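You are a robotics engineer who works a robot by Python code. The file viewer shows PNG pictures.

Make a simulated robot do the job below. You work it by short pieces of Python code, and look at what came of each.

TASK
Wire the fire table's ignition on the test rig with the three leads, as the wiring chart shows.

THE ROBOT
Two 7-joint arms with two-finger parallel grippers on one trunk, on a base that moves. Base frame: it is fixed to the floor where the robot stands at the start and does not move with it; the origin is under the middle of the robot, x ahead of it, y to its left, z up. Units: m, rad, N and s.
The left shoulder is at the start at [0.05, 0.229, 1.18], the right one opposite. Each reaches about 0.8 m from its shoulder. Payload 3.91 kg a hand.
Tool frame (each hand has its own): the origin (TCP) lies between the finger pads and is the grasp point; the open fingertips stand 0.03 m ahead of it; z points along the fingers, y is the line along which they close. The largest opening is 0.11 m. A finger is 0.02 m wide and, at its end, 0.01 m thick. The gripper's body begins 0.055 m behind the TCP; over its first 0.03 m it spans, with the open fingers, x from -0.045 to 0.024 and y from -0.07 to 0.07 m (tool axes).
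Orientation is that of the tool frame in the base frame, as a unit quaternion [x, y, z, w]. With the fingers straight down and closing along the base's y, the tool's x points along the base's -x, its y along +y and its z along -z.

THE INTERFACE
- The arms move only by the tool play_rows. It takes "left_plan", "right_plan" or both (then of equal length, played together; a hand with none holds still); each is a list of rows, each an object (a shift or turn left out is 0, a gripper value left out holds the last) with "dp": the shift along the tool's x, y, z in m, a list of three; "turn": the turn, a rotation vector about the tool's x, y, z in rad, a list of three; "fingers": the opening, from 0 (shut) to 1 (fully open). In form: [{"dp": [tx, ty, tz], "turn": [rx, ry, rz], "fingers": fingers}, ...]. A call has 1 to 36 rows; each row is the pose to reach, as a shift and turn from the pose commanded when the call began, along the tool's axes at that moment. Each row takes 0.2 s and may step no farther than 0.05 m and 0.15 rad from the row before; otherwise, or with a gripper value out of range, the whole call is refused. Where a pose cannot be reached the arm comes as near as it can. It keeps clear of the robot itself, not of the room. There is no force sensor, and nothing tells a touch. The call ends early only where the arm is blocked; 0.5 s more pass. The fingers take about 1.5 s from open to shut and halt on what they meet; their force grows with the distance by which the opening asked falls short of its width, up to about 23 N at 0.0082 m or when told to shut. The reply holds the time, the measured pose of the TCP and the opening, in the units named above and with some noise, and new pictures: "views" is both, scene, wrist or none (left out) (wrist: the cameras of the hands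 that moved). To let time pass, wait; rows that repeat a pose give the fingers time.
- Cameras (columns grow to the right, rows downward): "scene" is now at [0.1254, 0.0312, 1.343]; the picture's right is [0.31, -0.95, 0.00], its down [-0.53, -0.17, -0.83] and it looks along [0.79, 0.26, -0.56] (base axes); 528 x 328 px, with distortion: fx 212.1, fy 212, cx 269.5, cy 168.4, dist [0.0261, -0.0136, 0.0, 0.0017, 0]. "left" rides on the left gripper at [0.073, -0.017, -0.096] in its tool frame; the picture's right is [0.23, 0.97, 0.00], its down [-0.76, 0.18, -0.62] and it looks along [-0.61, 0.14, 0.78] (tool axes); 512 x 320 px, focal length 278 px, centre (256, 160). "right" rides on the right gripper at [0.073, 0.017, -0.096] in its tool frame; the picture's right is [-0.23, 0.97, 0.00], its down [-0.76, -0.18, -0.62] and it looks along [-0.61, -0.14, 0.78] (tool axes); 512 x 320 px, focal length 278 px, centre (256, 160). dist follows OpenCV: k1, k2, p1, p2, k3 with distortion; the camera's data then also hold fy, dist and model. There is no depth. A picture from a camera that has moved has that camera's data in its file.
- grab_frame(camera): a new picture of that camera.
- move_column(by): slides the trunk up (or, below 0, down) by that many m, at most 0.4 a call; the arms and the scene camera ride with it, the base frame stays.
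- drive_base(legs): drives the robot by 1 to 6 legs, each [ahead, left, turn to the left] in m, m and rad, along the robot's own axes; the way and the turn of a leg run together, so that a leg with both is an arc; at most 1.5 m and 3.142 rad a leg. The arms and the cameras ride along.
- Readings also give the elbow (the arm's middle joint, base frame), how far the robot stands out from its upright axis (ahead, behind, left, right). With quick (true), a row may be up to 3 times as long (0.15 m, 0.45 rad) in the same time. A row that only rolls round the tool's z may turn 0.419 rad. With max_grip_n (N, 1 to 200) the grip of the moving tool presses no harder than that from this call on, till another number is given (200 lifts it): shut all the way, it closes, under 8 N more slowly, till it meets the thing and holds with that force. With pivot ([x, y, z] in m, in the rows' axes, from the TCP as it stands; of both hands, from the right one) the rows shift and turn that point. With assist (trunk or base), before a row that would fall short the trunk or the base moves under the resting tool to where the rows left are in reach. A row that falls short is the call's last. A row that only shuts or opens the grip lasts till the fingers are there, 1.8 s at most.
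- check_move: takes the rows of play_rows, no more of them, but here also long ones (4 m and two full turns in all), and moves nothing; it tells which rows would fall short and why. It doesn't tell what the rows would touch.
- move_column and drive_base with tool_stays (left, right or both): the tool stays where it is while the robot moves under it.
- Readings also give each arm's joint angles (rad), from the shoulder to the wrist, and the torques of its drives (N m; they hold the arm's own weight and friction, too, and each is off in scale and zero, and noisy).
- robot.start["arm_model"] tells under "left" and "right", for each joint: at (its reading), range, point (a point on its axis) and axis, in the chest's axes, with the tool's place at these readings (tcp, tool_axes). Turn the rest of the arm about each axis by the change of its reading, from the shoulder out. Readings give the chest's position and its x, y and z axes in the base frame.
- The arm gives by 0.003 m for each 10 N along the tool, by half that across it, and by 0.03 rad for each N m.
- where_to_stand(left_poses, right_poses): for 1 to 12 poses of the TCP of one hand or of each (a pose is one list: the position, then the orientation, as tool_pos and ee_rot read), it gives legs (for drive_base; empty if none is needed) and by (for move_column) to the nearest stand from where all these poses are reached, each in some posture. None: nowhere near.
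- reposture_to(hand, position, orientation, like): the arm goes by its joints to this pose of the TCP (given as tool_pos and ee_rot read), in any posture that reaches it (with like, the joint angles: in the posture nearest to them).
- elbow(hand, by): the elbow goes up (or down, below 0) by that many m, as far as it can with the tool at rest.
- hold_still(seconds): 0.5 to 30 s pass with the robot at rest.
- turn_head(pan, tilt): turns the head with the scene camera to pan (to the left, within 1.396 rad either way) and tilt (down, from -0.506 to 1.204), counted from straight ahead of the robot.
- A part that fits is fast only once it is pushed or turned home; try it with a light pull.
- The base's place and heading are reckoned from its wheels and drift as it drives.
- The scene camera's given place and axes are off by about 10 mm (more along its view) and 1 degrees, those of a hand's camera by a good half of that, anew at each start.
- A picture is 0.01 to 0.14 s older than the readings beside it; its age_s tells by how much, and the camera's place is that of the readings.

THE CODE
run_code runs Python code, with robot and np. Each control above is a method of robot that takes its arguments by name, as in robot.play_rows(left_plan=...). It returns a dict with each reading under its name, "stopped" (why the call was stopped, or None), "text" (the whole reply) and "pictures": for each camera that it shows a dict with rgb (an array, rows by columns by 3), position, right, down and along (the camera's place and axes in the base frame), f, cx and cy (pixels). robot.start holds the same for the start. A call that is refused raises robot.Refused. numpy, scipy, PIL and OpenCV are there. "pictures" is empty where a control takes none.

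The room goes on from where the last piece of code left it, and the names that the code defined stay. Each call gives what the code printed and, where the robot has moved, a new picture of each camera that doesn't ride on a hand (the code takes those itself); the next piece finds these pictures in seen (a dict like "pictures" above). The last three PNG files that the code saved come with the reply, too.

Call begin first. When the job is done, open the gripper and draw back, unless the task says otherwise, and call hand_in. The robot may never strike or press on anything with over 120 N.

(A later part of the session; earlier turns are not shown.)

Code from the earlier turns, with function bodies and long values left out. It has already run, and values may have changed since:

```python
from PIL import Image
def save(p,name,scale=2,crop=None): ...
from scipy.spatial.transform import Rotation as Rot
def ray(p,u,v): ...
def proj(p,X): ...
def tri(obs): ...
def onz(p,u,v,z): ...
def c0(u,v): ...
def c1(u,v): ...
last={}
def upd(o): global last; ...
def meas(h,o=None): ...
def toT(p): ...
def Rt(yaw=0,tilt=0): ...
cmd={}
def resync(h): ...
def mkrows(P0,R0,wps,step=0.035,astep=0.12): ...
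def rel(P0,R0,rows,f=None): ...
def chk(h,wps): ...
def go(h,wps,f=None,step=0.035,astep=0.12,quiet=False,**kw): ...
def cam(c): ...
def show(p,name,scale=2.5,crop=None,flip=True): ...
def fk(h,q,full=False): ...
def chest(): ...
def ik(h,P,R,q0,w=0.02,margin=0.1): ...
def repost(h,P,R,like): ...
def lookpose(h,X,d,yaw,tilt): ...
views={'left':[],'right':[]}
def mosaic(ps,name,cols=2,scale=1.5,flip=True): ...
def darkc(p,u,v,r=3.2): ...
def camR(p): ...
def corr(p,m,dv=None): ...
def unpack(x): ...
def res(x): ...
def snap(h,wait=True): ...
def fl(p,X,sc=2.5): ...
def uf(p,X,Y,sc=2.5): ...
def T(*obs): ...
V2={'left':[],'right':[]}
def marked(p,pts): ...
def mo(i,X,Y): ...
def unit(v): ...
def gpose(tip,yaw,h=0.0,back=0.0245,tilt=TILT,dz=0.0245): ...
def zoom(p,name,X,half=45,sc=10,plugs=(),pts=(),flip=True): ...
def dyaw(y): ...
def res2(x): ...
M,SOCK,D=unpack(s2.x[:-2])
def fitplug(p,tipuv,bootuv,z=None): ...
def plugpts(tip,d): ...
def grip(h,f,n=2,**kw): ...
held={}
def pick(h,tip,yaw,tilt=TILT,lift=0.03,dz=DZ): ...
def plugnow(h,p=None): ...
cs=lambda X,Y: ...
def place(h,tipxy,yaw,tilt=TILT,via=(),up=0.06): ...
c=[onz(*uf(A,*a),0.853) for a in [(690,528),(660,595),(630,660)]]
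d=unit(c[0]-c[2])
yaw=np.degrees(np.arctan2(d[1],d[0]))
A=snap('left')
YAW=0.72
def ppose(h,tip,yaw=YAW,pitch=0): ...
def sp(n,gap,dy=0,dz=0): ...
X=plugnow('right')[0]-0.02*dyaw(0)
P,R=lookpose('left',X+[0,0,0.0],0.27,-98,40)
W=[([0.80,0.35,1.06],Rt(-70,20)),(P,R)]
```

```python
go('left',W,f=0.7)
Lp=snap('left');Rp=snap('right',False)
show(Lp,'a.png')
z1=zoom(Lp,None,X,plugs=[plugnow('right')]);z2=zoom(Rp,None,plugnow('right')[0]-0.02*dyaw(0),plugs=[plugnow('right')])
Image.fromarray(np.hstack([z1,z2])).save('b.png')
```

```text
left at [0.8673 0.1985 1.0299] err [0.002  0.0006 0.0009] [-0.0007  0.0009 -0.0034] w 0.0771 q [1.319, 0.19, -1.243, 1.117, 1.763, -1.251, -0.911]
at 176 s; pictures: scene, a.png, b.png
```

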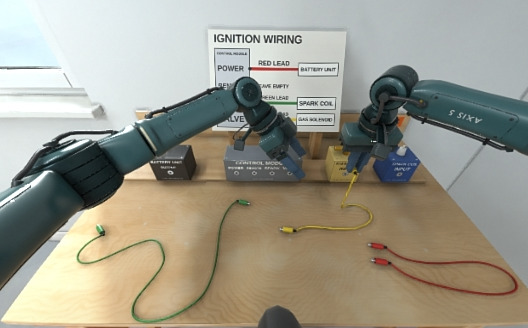

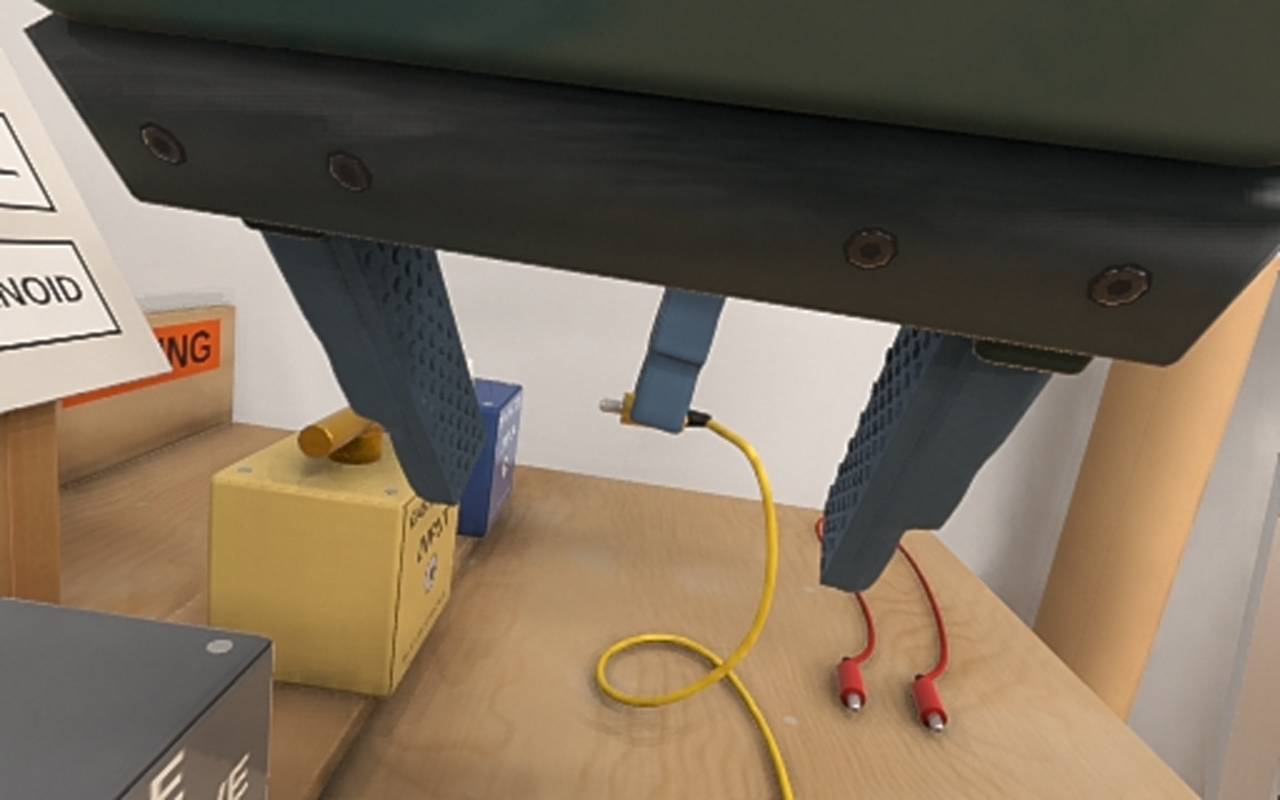

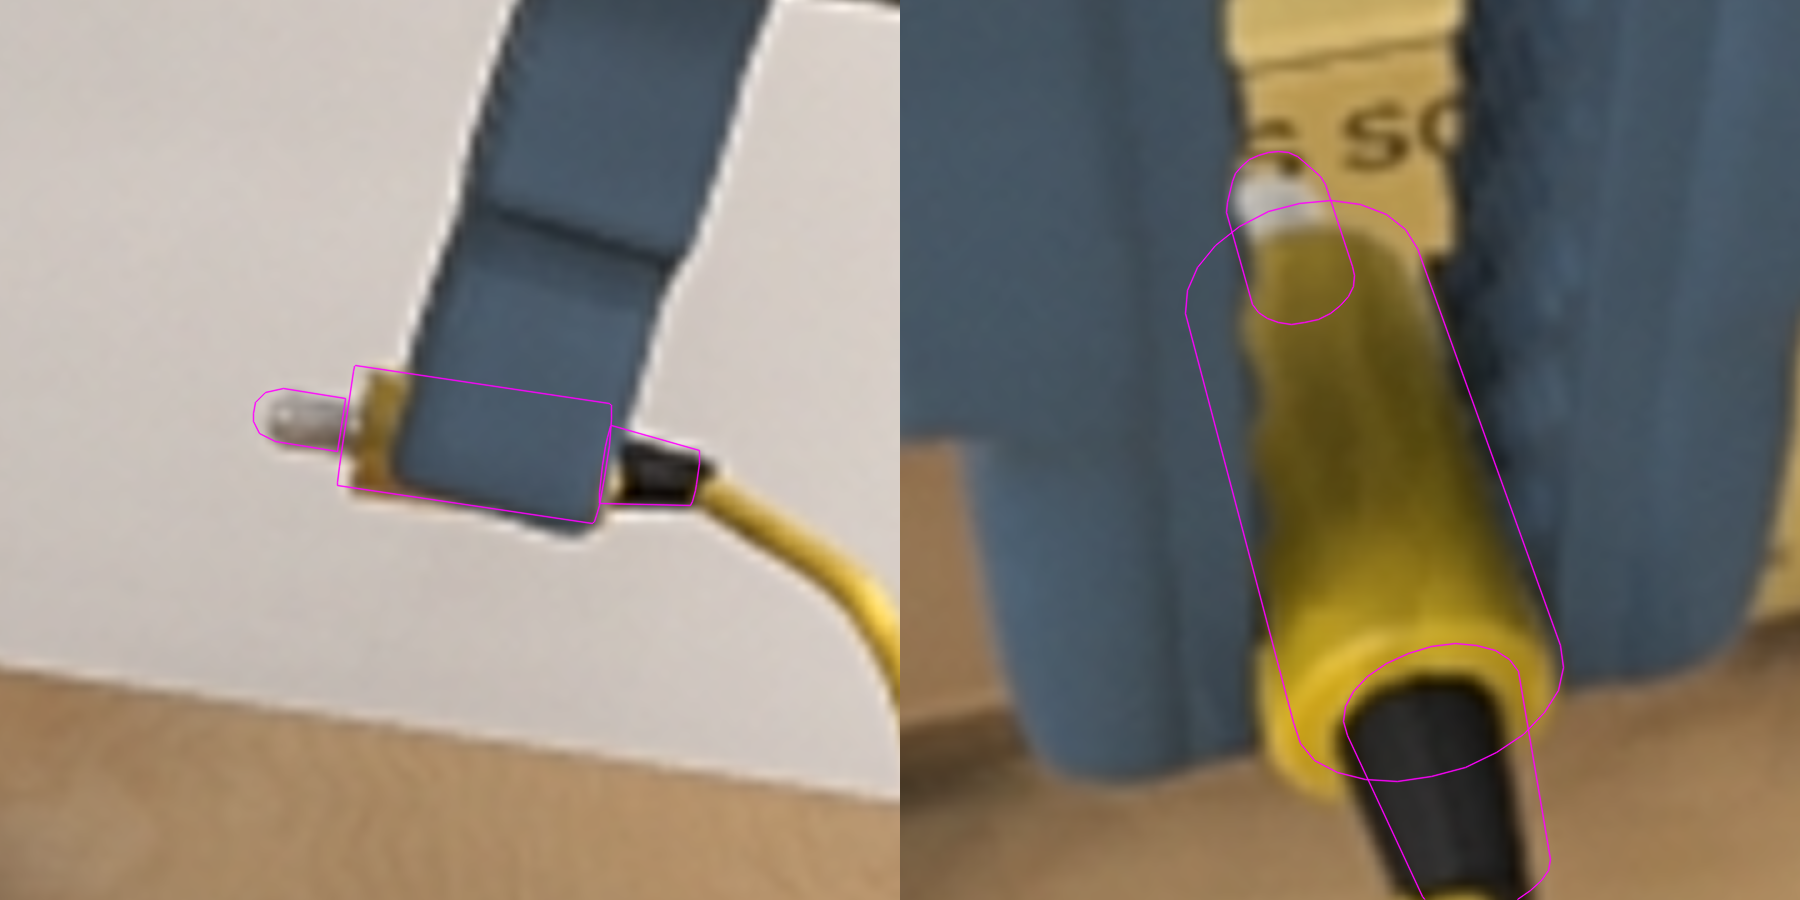

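```python
MT={}
for h in M:
    ts=[];Rs=[]
    for p in views[h]+V2[h]:
        p=corr(p.get('raw',p),M[h]);P,R=p['tool'];ts.append(R.T@(p['position']-P));Rs.append(R.T@camR(p))
    Rm=Rot.from_matrix(np.array(Rs)).mean()
    MT[h]=(np.mean(ts,0),Rm.as_matrix());print(h,np.mean(ts,0),np.std(ts,0),np.std((Rot.from_matrix(np.array(Rs))*Rm.inv()).as_rotvec(),0))
def snap(h,wait=True):
    if wait: o=upd(robot.hold_still(seconds=0.5))
    p=cam(h);p['tool']=meas(h);p['w']=last[h+'_gripper_width'];p['raw']=dict(p);p=corr(p,M[h])
    p['toolread']=p['tool'];R=camR(p)@MT[h][1].T;p['tool']=(p['position']-R@MT[h][0],R);return p
held['right']=(np.array([-0.0238,0,0.0308]),held['right'][1])
go('right',[ppose('right',sp('sol',0.09,0.0,0.03)),ppose('right',sp('sol',0.025))],step=0.015)
P,R=lookpose('left',sp('sol',0.02),0.27,-85,32);print(P)
print(chk('left',[(P,R)]))
```

```text
right [ 0.0687  0.0168 -0.0831] [0.001  0.0007 0.001 ] [0.0017 0.0011 0.0016]
left [ 0.0756 -0.016  -0.1027] [0.0008 0.0006 0.001 ] [0.0016 0.0018 0.0011]
right at [0.9029 0.0236 0.9275] err [0.0017 0.0013 0.0009] [ 0.0041 -0.002   0.0078] w 0.0117 q [1.36, 0.667, -1.539, 1.309, -1.791, 1.316, -2.491]
[0.9013 0.1588 0.9481]
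every row is in reach
at 179 s; pictures: scene
```

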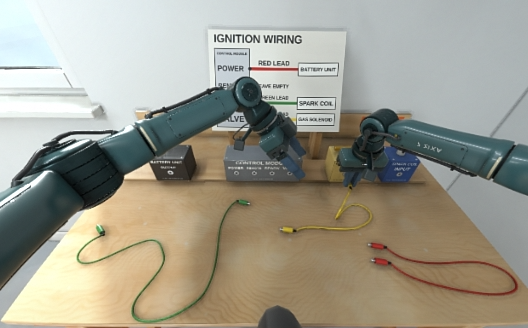

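```python
P,R=lookpose('left',sp('sol',0.025),0.29,-74,32);print(P)
go('left',(P,R),step=0.02)
def both(h,n,name='b.png',side=True):
    global Lp,Rp,PP
    o='left' if h=='right' else 'right'
    a=snap(h);pl=plugnow(h,a);X=(pl[0]+SOCK[n])/2
    zs=[zoom(a,None,X,plugs=[pl],pts=[SOCK[n]])];PP={h:a}
    if side:
        b=snap(o,False);PP[o]=b
        zs.append(zoom(b,None,X-0.008*dyaw(0),plugs=[pl],pts=[SOCK[n]]))
    Image.fromarray(np.hstack(zs)).save(name)
    d=pl[1];print('tip-sock',(pl[0]-SOCK[n])*1000,'yaw',np.degrees(np.arctan2(d[1],d[0])),'pitch',np.degrees(np.arcsin(d[2])))
both('right','sol');show(PP['left'],'a.png')
```

```text
[0.8631 0.1671 0.9549]
left at [0.8634 0.168  0.9542] err [ 0.0003  0.0009 -0.0007] [-0.0021  0.0019  0.0013] w 0.0771 q [1.285, 0.143, -1.449, 1.22, 1.429, -1.005, -0.281]
tip-sock [-22.8422   2.5497   0.6884] yaw 1.1623458473837367 pitch 0.07356849991650175
at 181 s; pictures: scene, b.png, a.png
```

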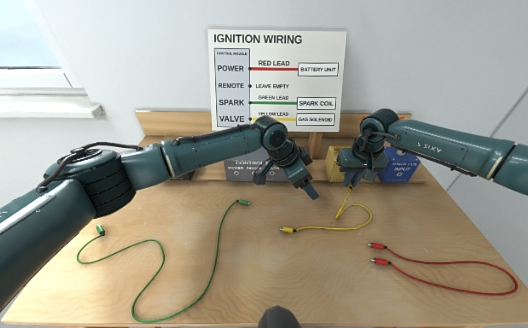

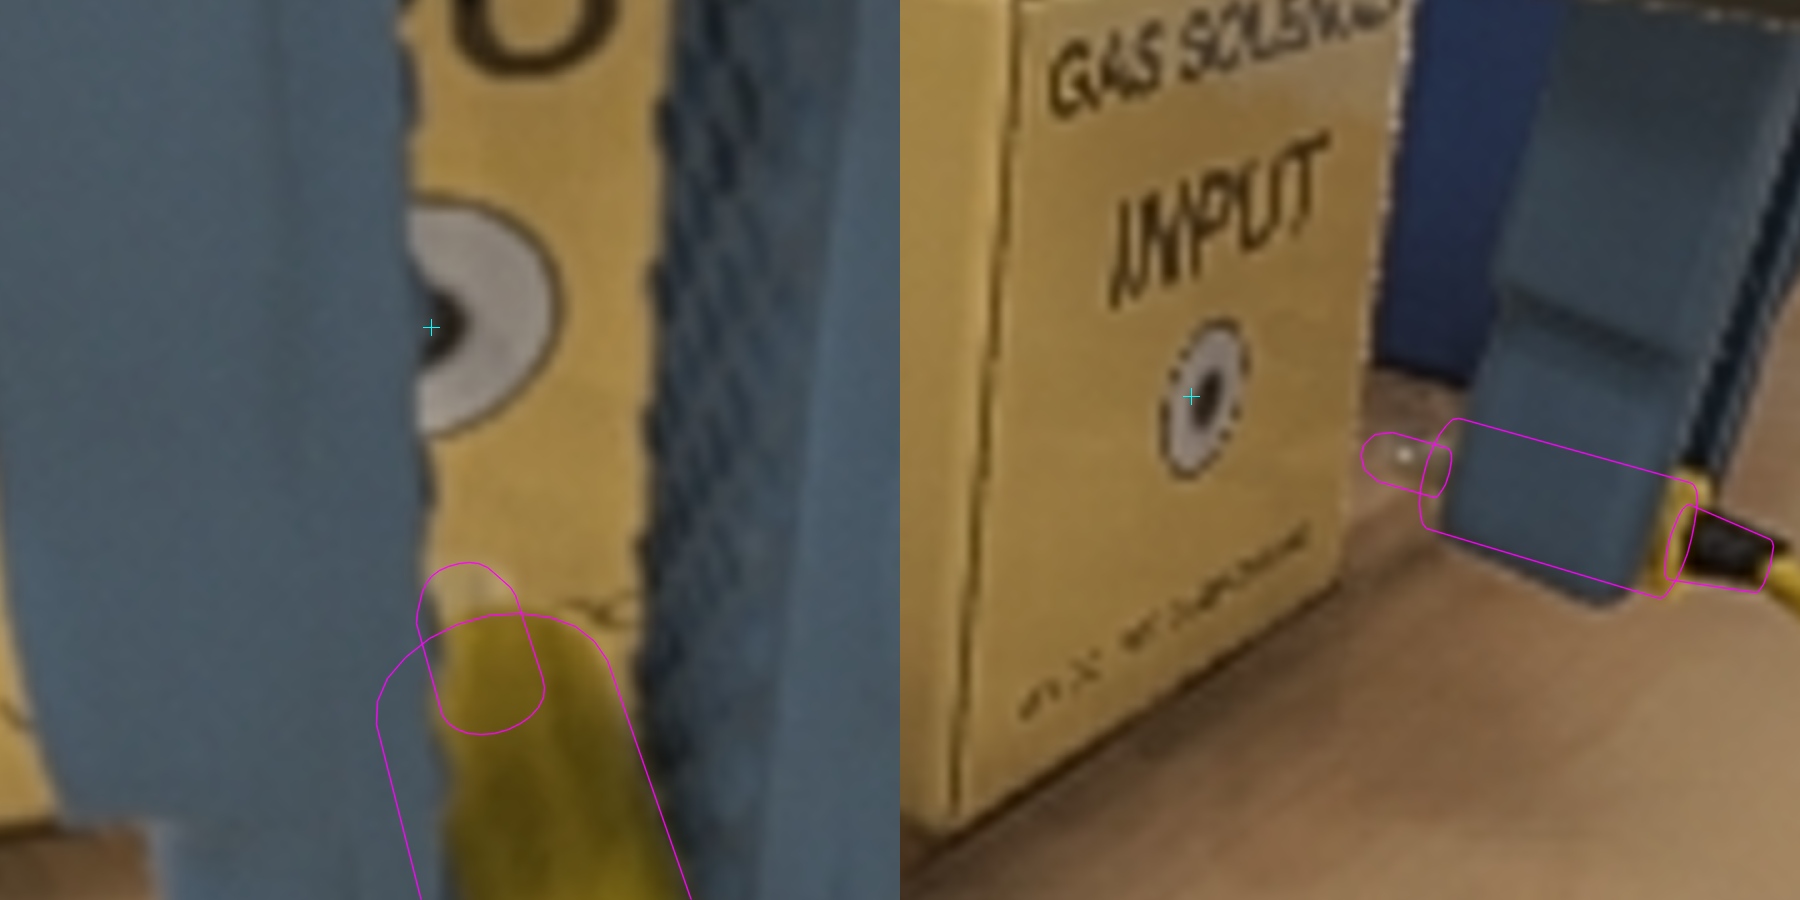

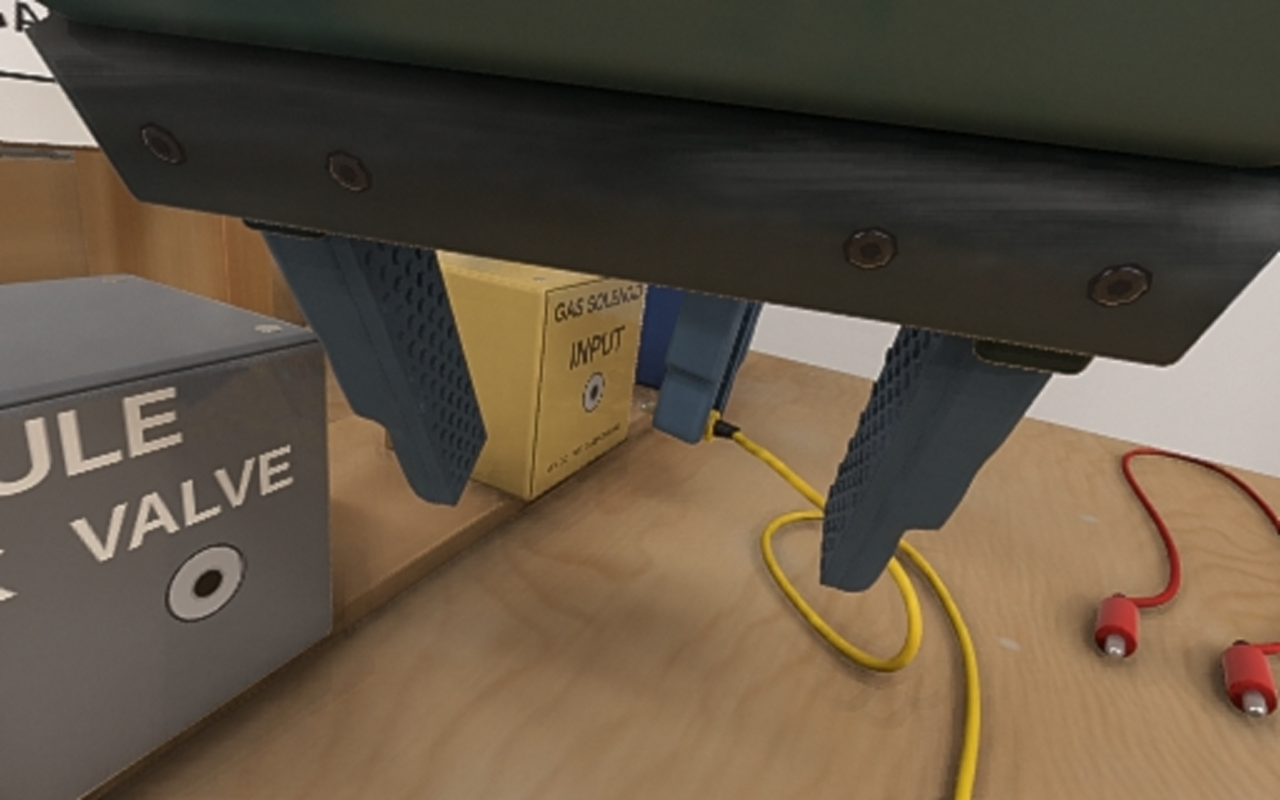

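```python
def nudge(h,d,step=0.004,**kw):
    return go(h,(cmd[h][0]+np.array(d),cmd[h][1]),step=step,**kw)
def servo(h,n,gap,dy=0,dz=0,step=0.005):
    t=plugnow(h,PP[h])[0];nudge(h,sp(n,gap,dy,dz)-t,step)
servo('right','sol',0.004,0.0006,0)
both('right','sol')
```

```text
right at [0.921  0.0206 0.9255] err [ 0.001   0.0004 -0.0005] [ 0.0043 -0.      0.0078] w 0.0117 q [1.361, 0.616, -1.532, 1.194, -1.775, 1.311, -2.555]
tip-sock [-5.6875 -0.6228 -1.6934] yaw 1.0328505453754533 pitch 0.1244723962059725
at 182 s; pictures: scene, b.png
```

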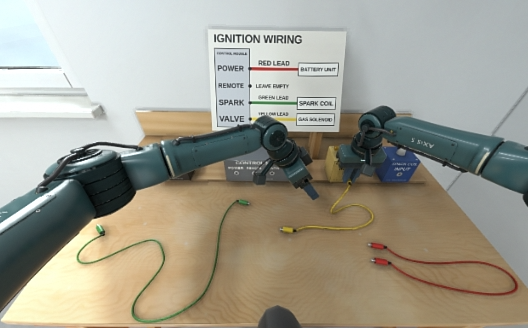

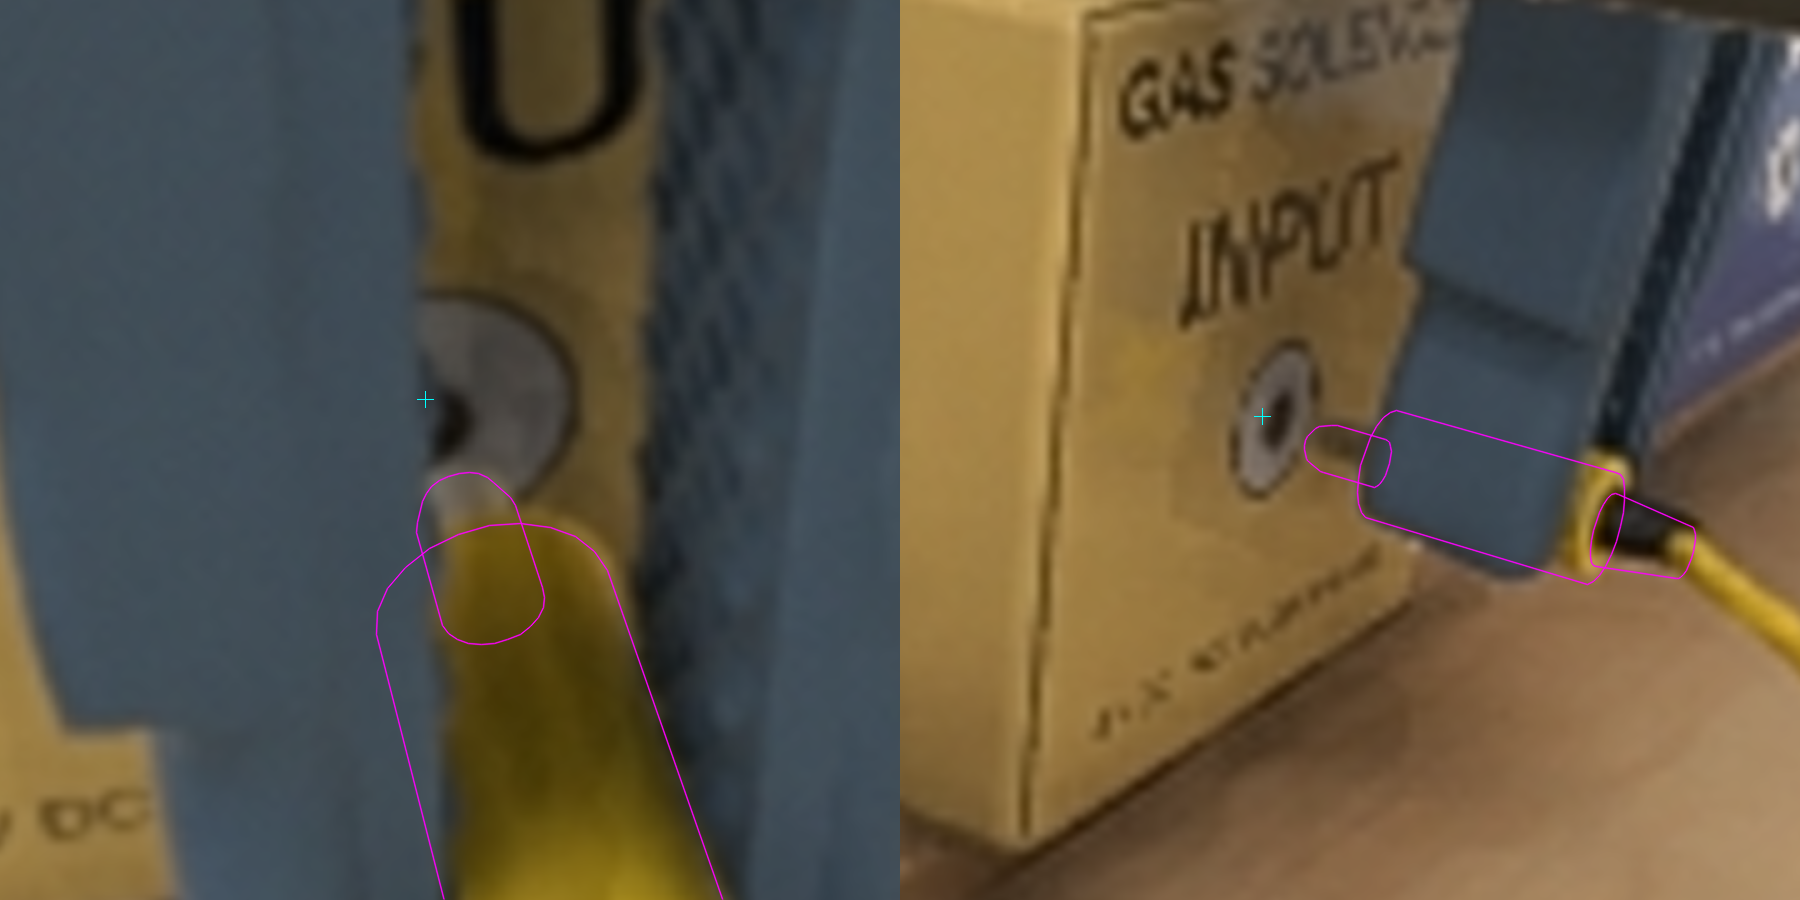

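```python
nudge('right',[0.002,0.0008,0.0004])
nudge('right',0.006*dyaw(YAW),0.002)
both('right','sol');print(last['right_joint torques'])
```

```text
right at [0.9235 0.0209 0.9263] err [ 0.0015 -0.0001 -0.0001] [0.0023 0.0002 0.0077] w 0.0117 q [1.361, 0.609, -1.532, 1.183, -1.775, 1.311, -2.559]
right at [0.9276 0.0225 0.9262] err [-0.0004  0.0014 -0.0002] [0.0043 0.002  0.0098] w 0.0117 q [1.363, 0.593, -1.531, 1.152, -1.77, 1.312, -2.576]
tip-sock [ 1.1407 -1.1721 -1.9968] yaw 1.0886952290003746 pitch -0.11873135638411846
[22.78, 0.55, 6.44, 0.07, -0.16, -0.67, 0.07]
at 185 s; pictures: scene, b.png
```

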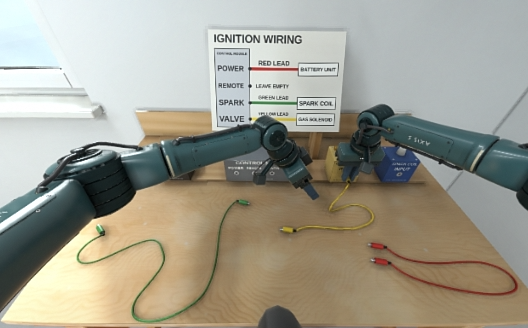

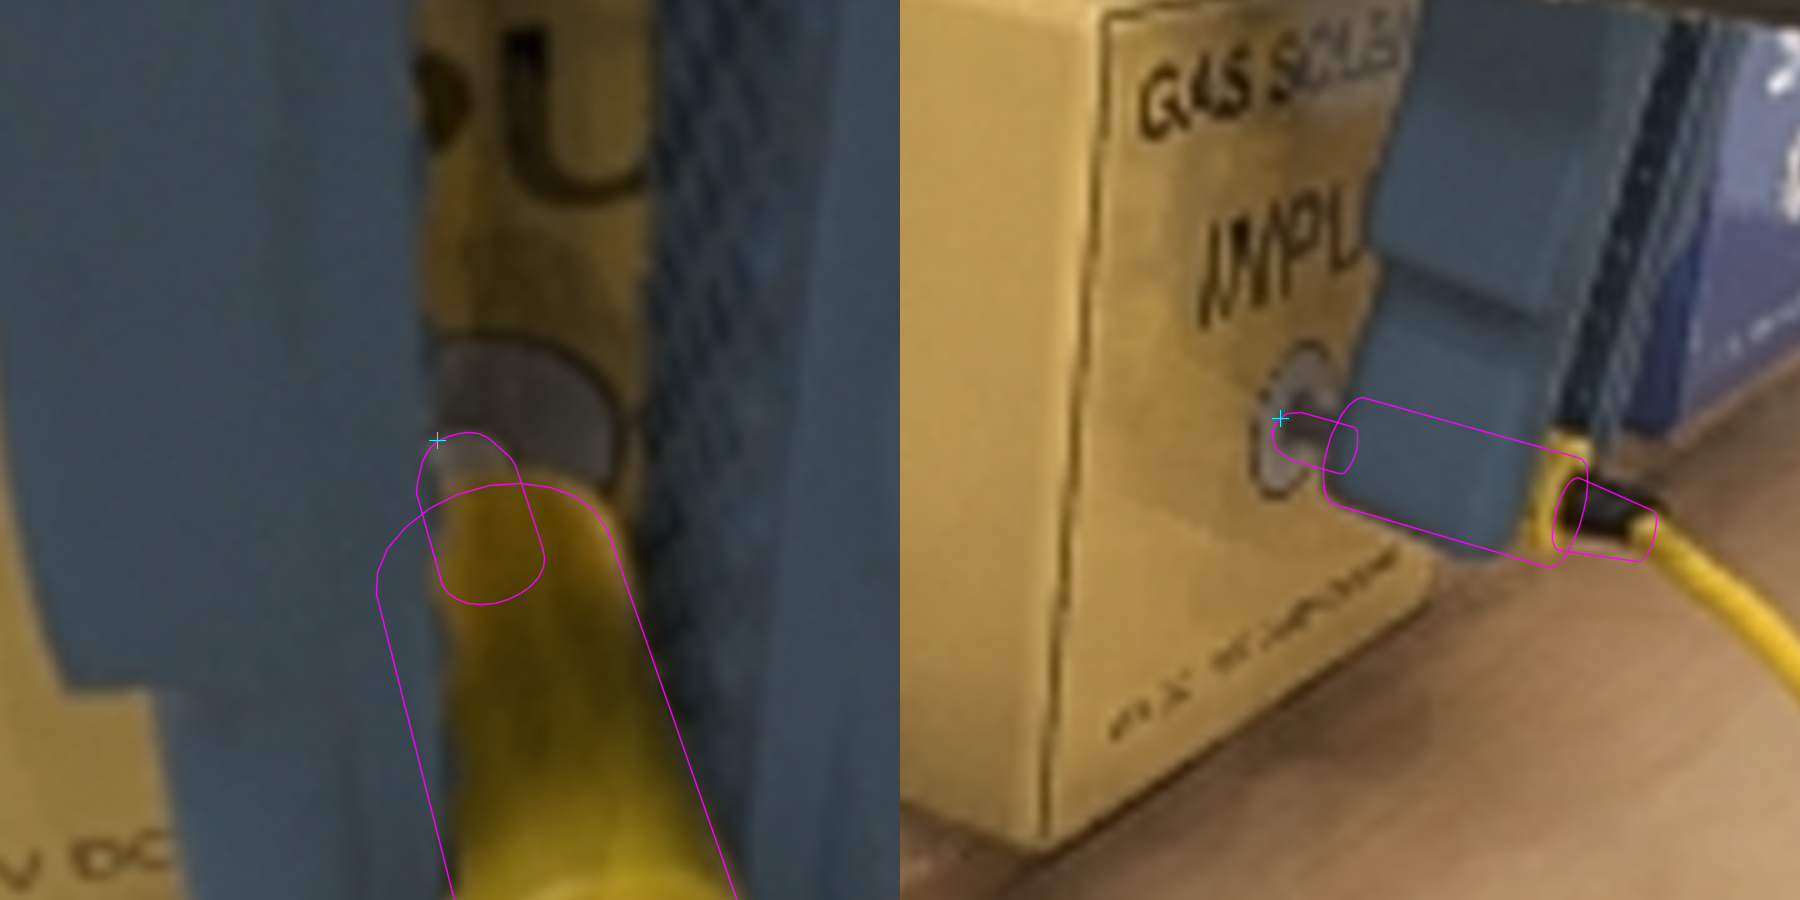

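```python
nudge('right',0.007*dyaw(YAW),0.002)
both('right','sol');print(last['right_joint torques'])
```

```text
right at [0.9307 0.0215 0.927 ] err [-0.0043  0.0003  0.0006] [-0.0005  0.0146  0.0093] w 0.0117 q [1.365, 0.569, -1.529, 1.107, -1.759, 1.321, -2.601]
tip-sock [ 5.0204 -0.7175 -0.5451] yaw 1.040252137943855 pitch -0.7173138866762507
[26.02, 0.34, 7.55, -1.11, -0.87, -2.2, 0.01]
at 186 s; pictures: scene, b.png
```

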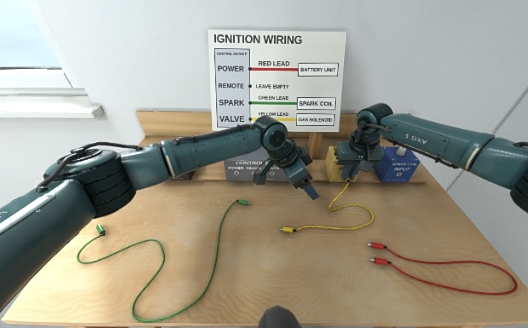

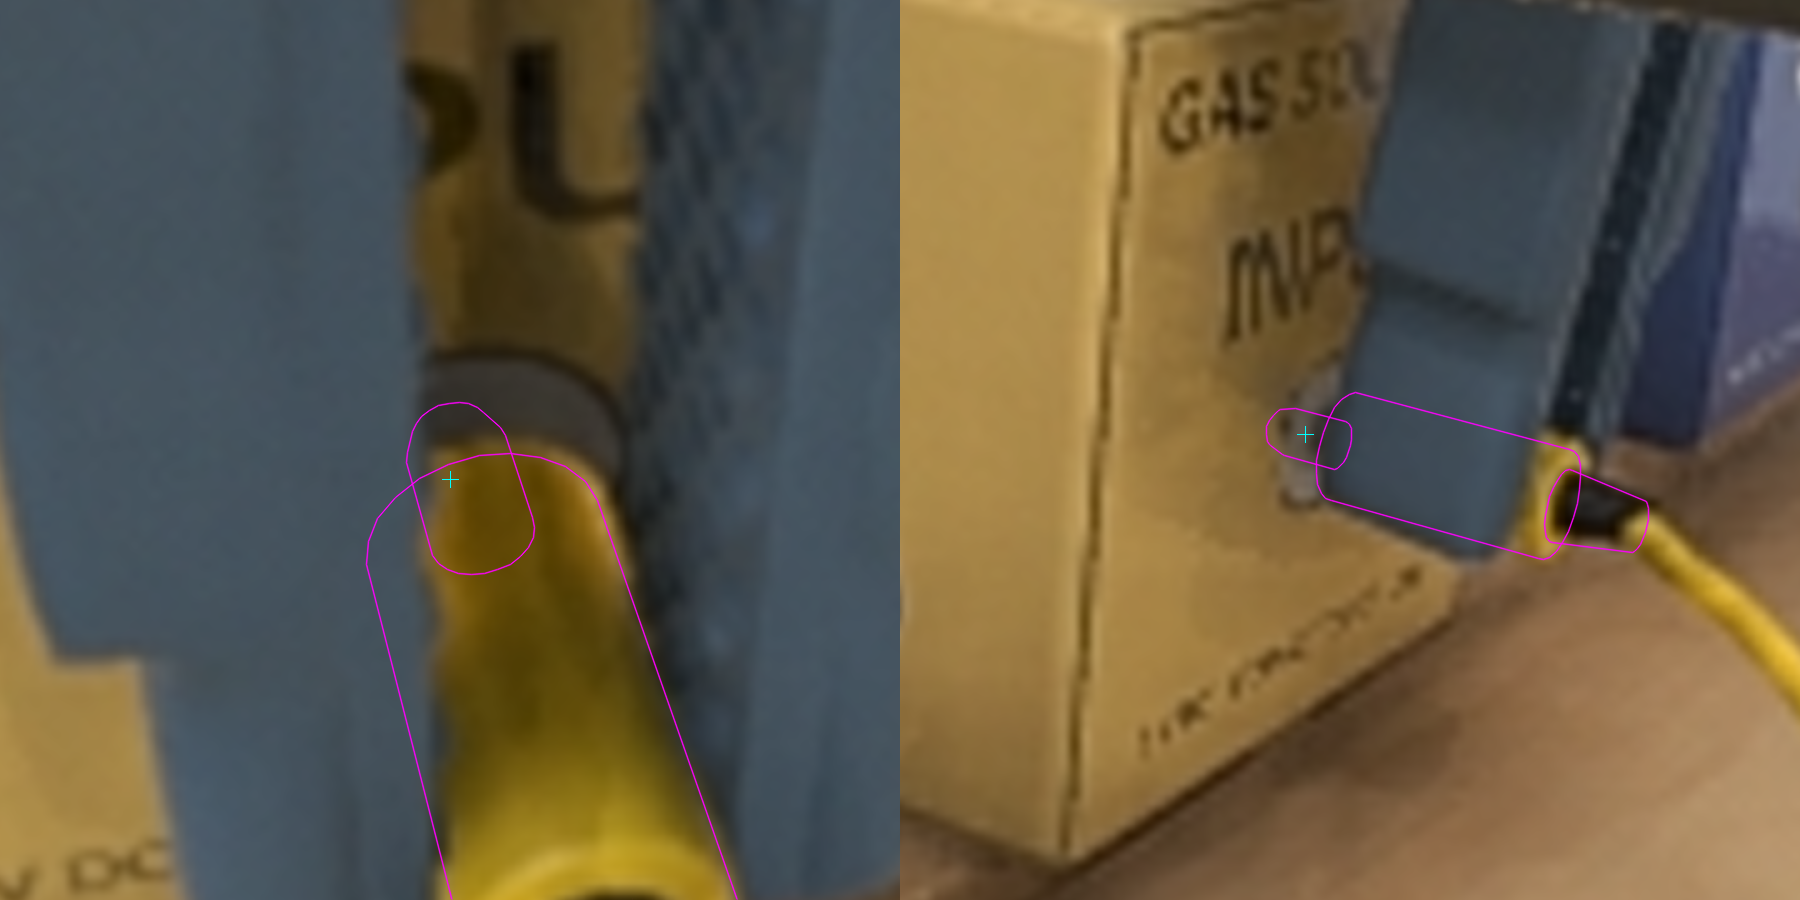

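```python
def force(h):
    t=last[h+'_joint torques'];return np.hypot(t[4],t[5])/0.215
def depth(h,n):
    a=snap(h,False);return (plugnow(h,a)[0]-SOCK[n])*1000
for i in range(2):
    nudge('right',0.002*dyaw(YAW),0.002,quiet=True)
    print(depth('right','sol'),force('right'),last['right_joint torques'])
both('right','sol')
```

```text
[ 7.572   0.1582 -0.2939] 9.388553840317865 [25.3, -0.03, 7.37, -0.98, -0.76, -1.87, 0.06]
[ 9.7106 -0.0507  0.107 ] 12.707552167842223 [26.19, -1.12, 8.34, -0.47, -0.74, -2.63, -0.03]
tip-sock [ 9.6929 -0.0461  0.0814] yaw 1.0252941987709052 pitch -0.7664970706887235
at 188 s; pictures: scene, b.png
```

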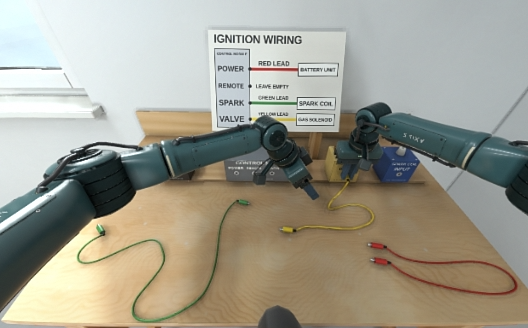

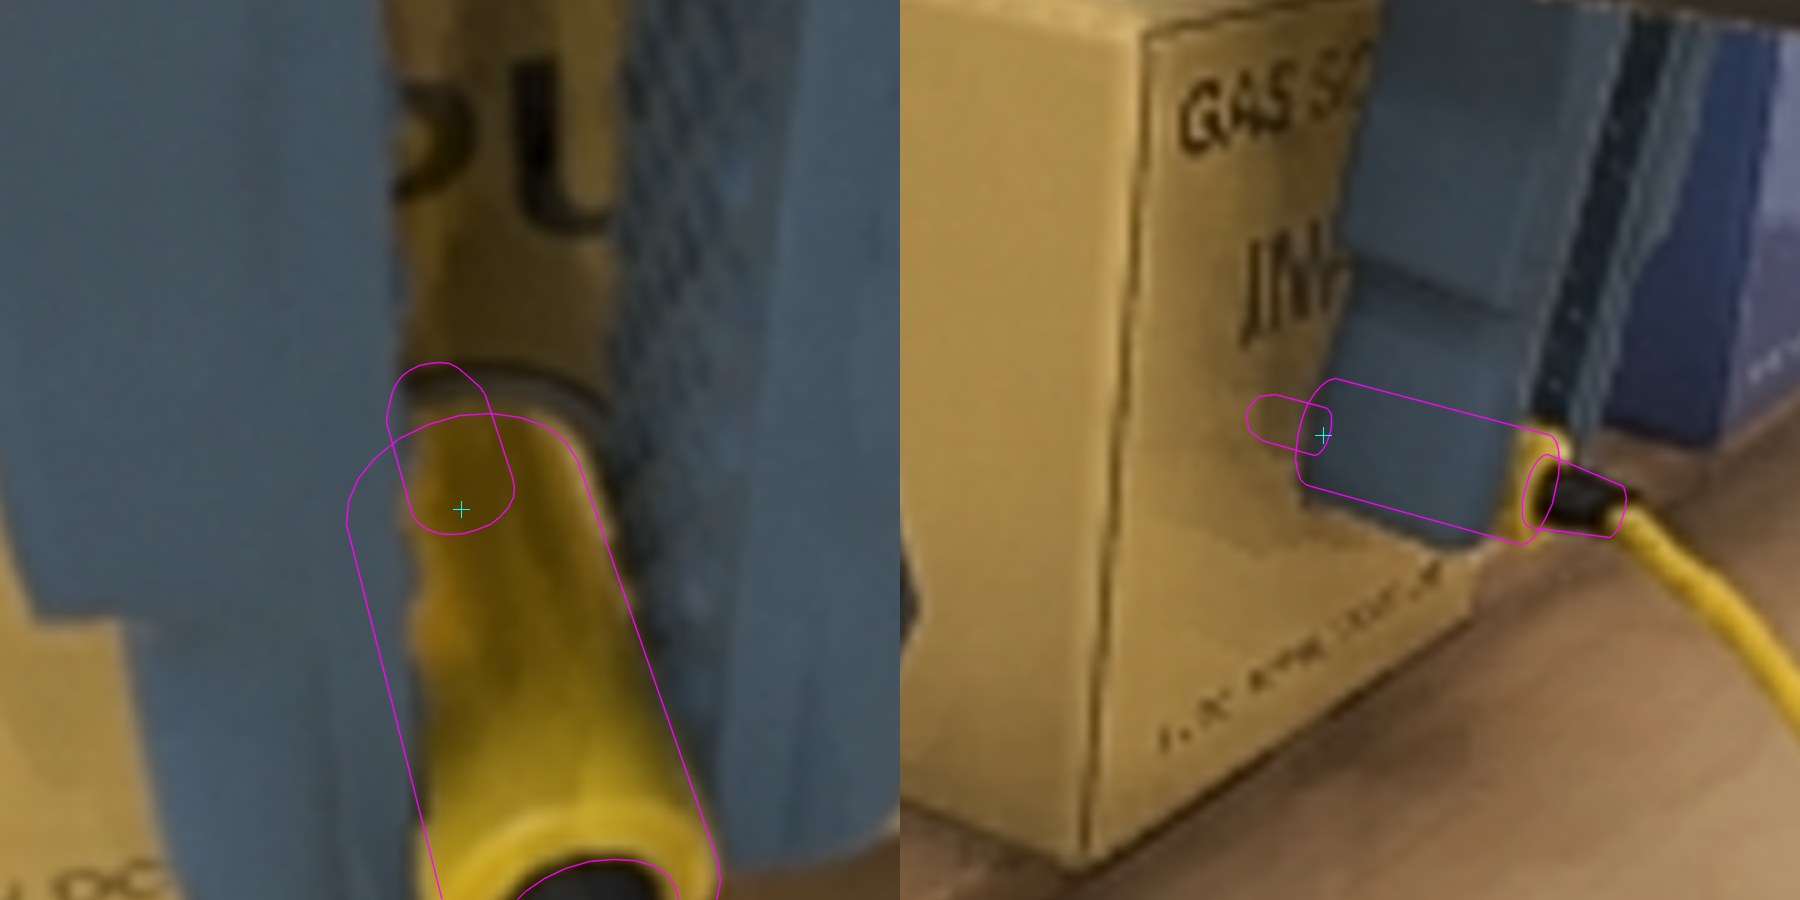

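```python
nudge('right',0.002*dyaw(YAW),0.002,quiet=True)
print(depth('right','sol'),force('right'),last['right_joint torques'])
both('right','sol')
```

```text
[ 9.4368 -1.437  -1.5961] 15.975373151287492 [27.51, -0.66, 8.43, -1.66, -1.14, -3.24, -0.08]
tip-sock [ 9.4314 -1.3923 -1.6065] yaw 1.079009011225579 pitch -1.0210590507845607
at 189 s; pictures: scene, b.png
```

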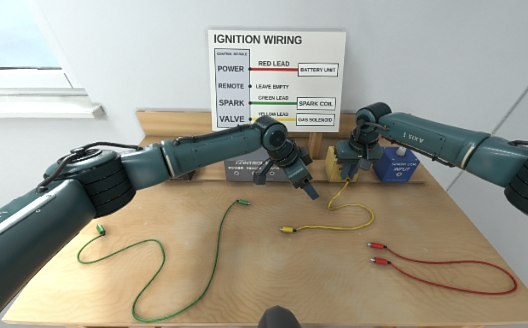

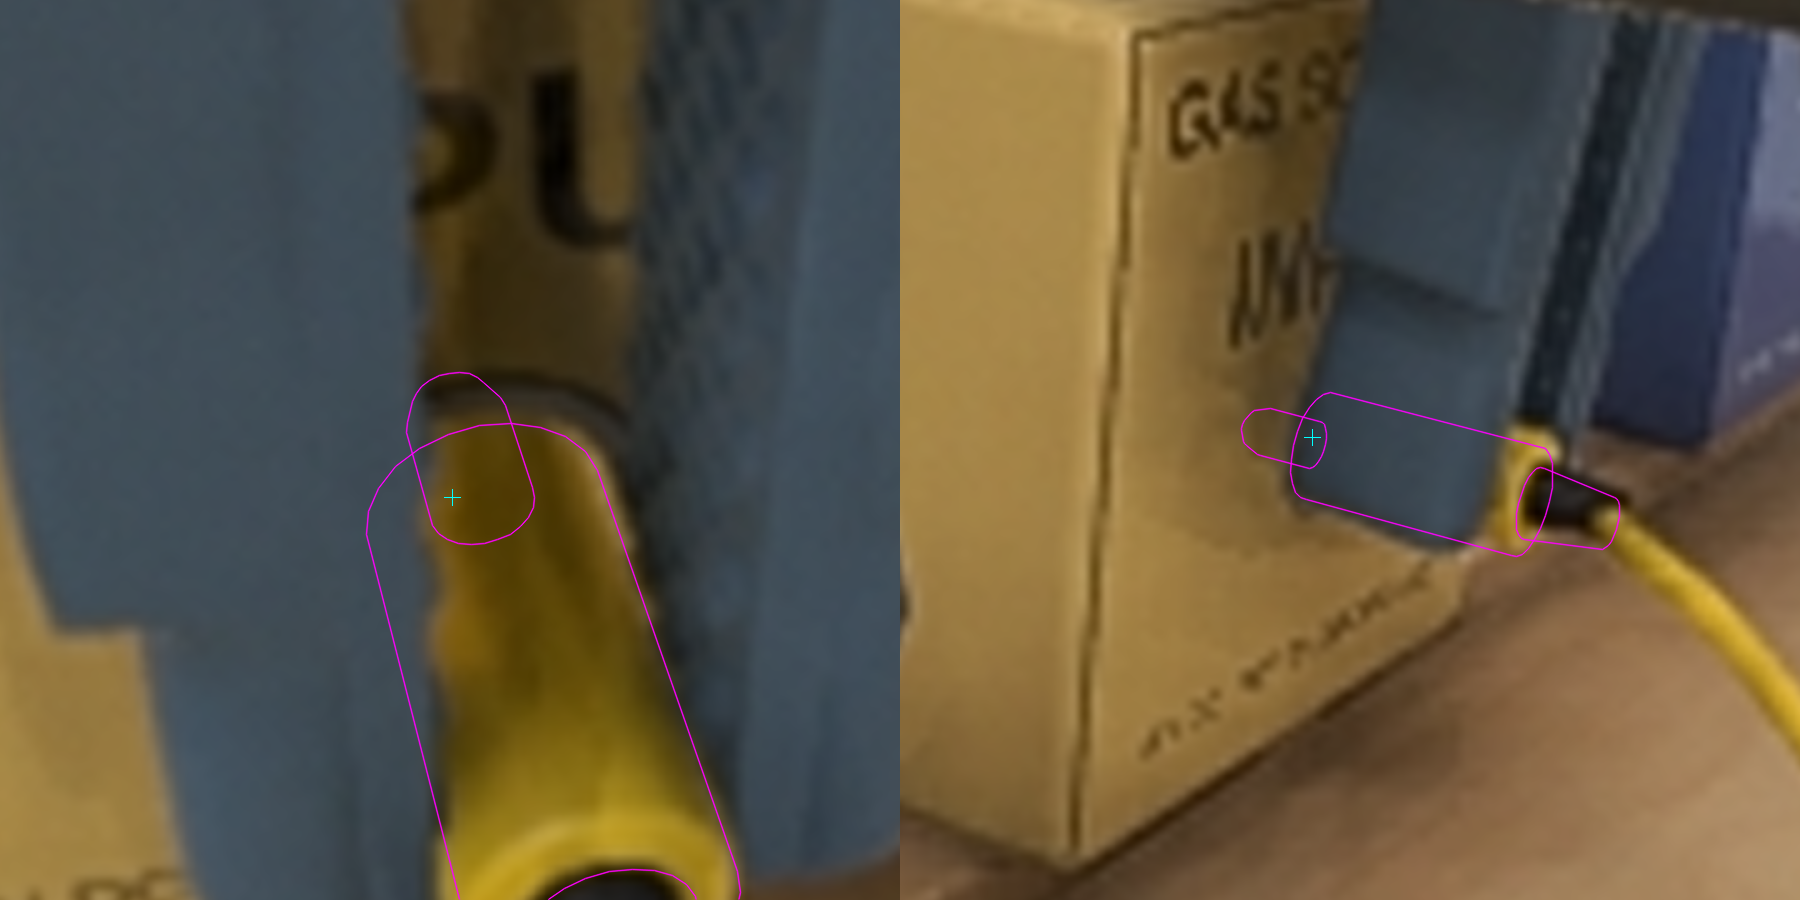

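```python
for d in (-0.004,-0.002,-0.002):
    nudge('right',d*dyaw(YAW),0.002,quiet=True)
    print(depth('right','sol'),force('right'),last['right_joint torques'])
both('right','sol')
```

```text
[ 8.9737 -0.8385  0.1438] 8.345305983798518 [24.22, 1.01, 7.18, -0.39, -0.63, -1.68, 0.06]
[ 9.628  -1.1174 -1.3357] 3.088736319234231 [23.02, 0.82, 6.99, 0.1, -0.21, -0.63, 0.09]
[9.6436 0.1591 0.1898] 1.947943403848551 [21.03, 0.98, 6.02, 0.75, 0.23, 0.35, 0.04]
tip-sock [9.6023 0.1294 0.1654] yaw 1.1283613513624942 pitch 0.16980002606064257
at 192 s; pictures: scene, b.png
```

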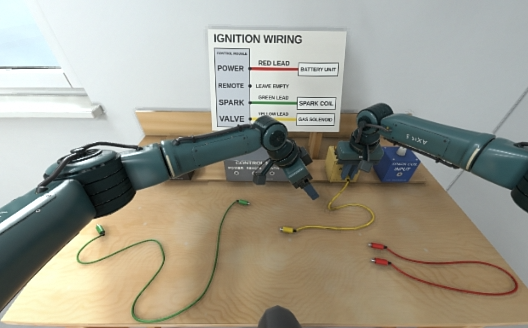

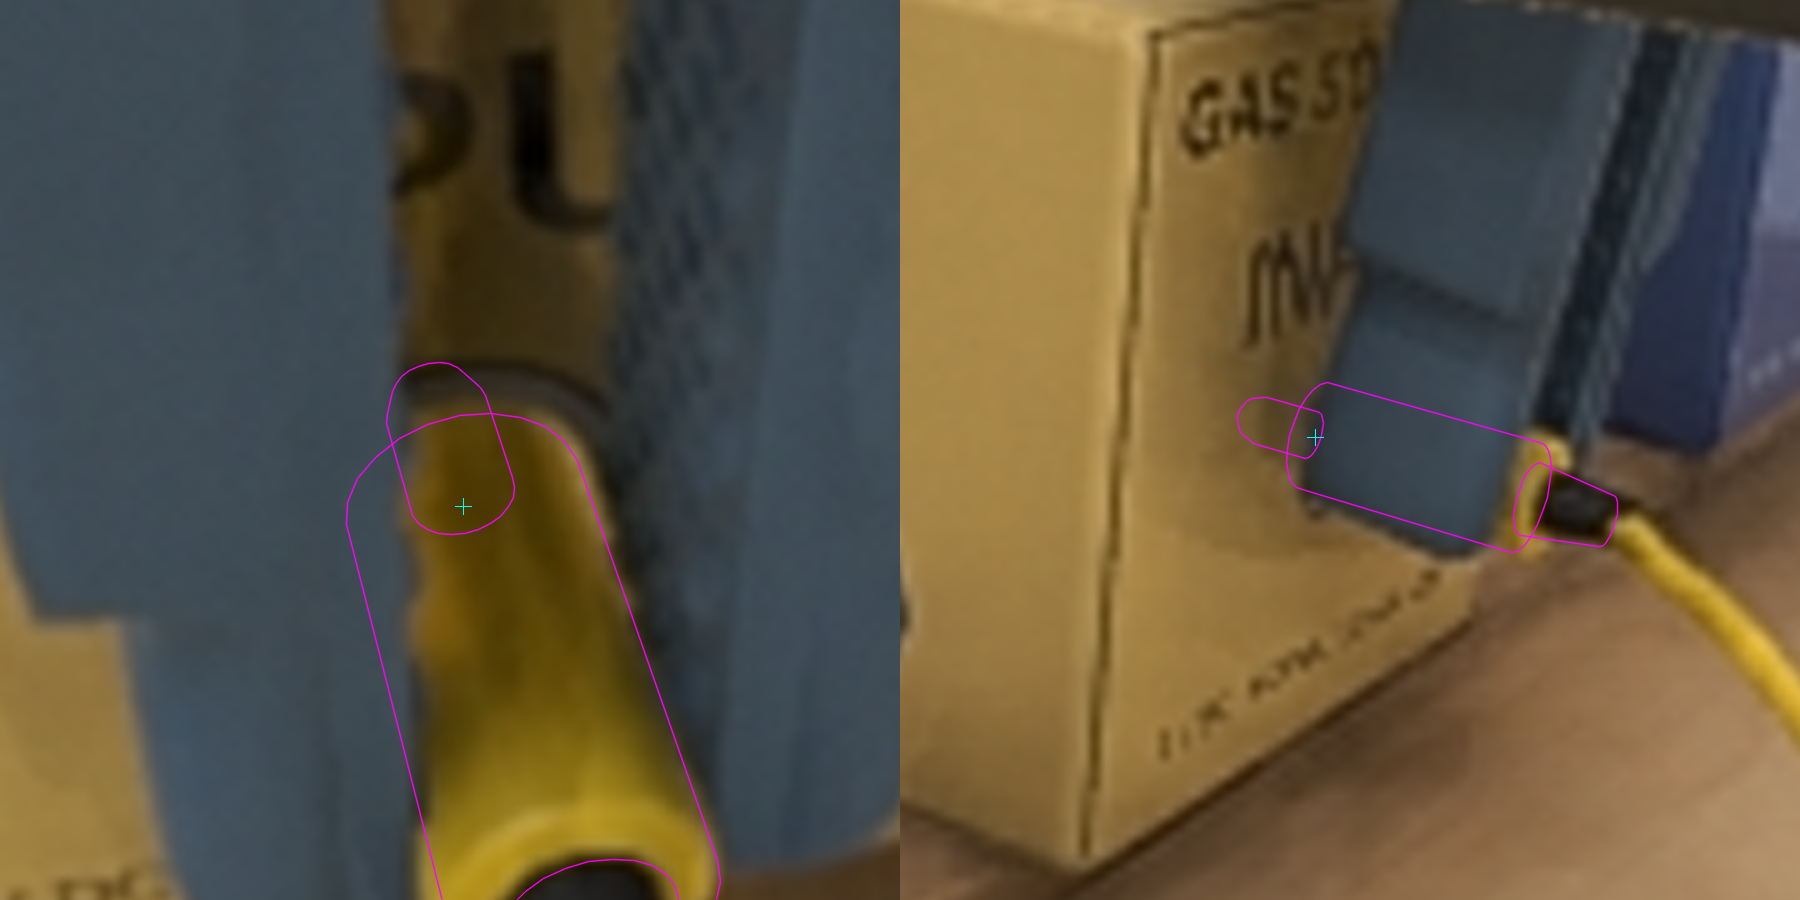

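```python
nudge('right',0.007*dyaw(YAW),0.003,quiet=True);print(force('right'))
nudge('right',-0.006*dyaw(YAW),0.003,quiet=True);print(force('right'))
grip('right',0.27)
nudge('right',[-0.012,0,0.035],0.012)
a=snap('right');b=snap('left',False)
def seated(n): return (SOCK[n]+0.009*dyaw(YAW),dyaw(YAW))
Image.fromarray(np.hstack([zoom(p,None,SOCK['sol']-0.012*dyaw(0),plugs=[],pts=[]) for p in (a,b)])).save('b.png')
```

```text
12.799574087018911
0.7670894187195648
right width 0.0295 None
right at [0.9236 0.0196 0.9639] err [ 0.0016 -0.0016  0.0025] [ 0.0043 -0.      0.0078] w 0.0295 q [1.421, 0.625, -1.513, 1.215, -1.751, 1.381, -2.553]
at 196 s; pictures: scene, b.png
```

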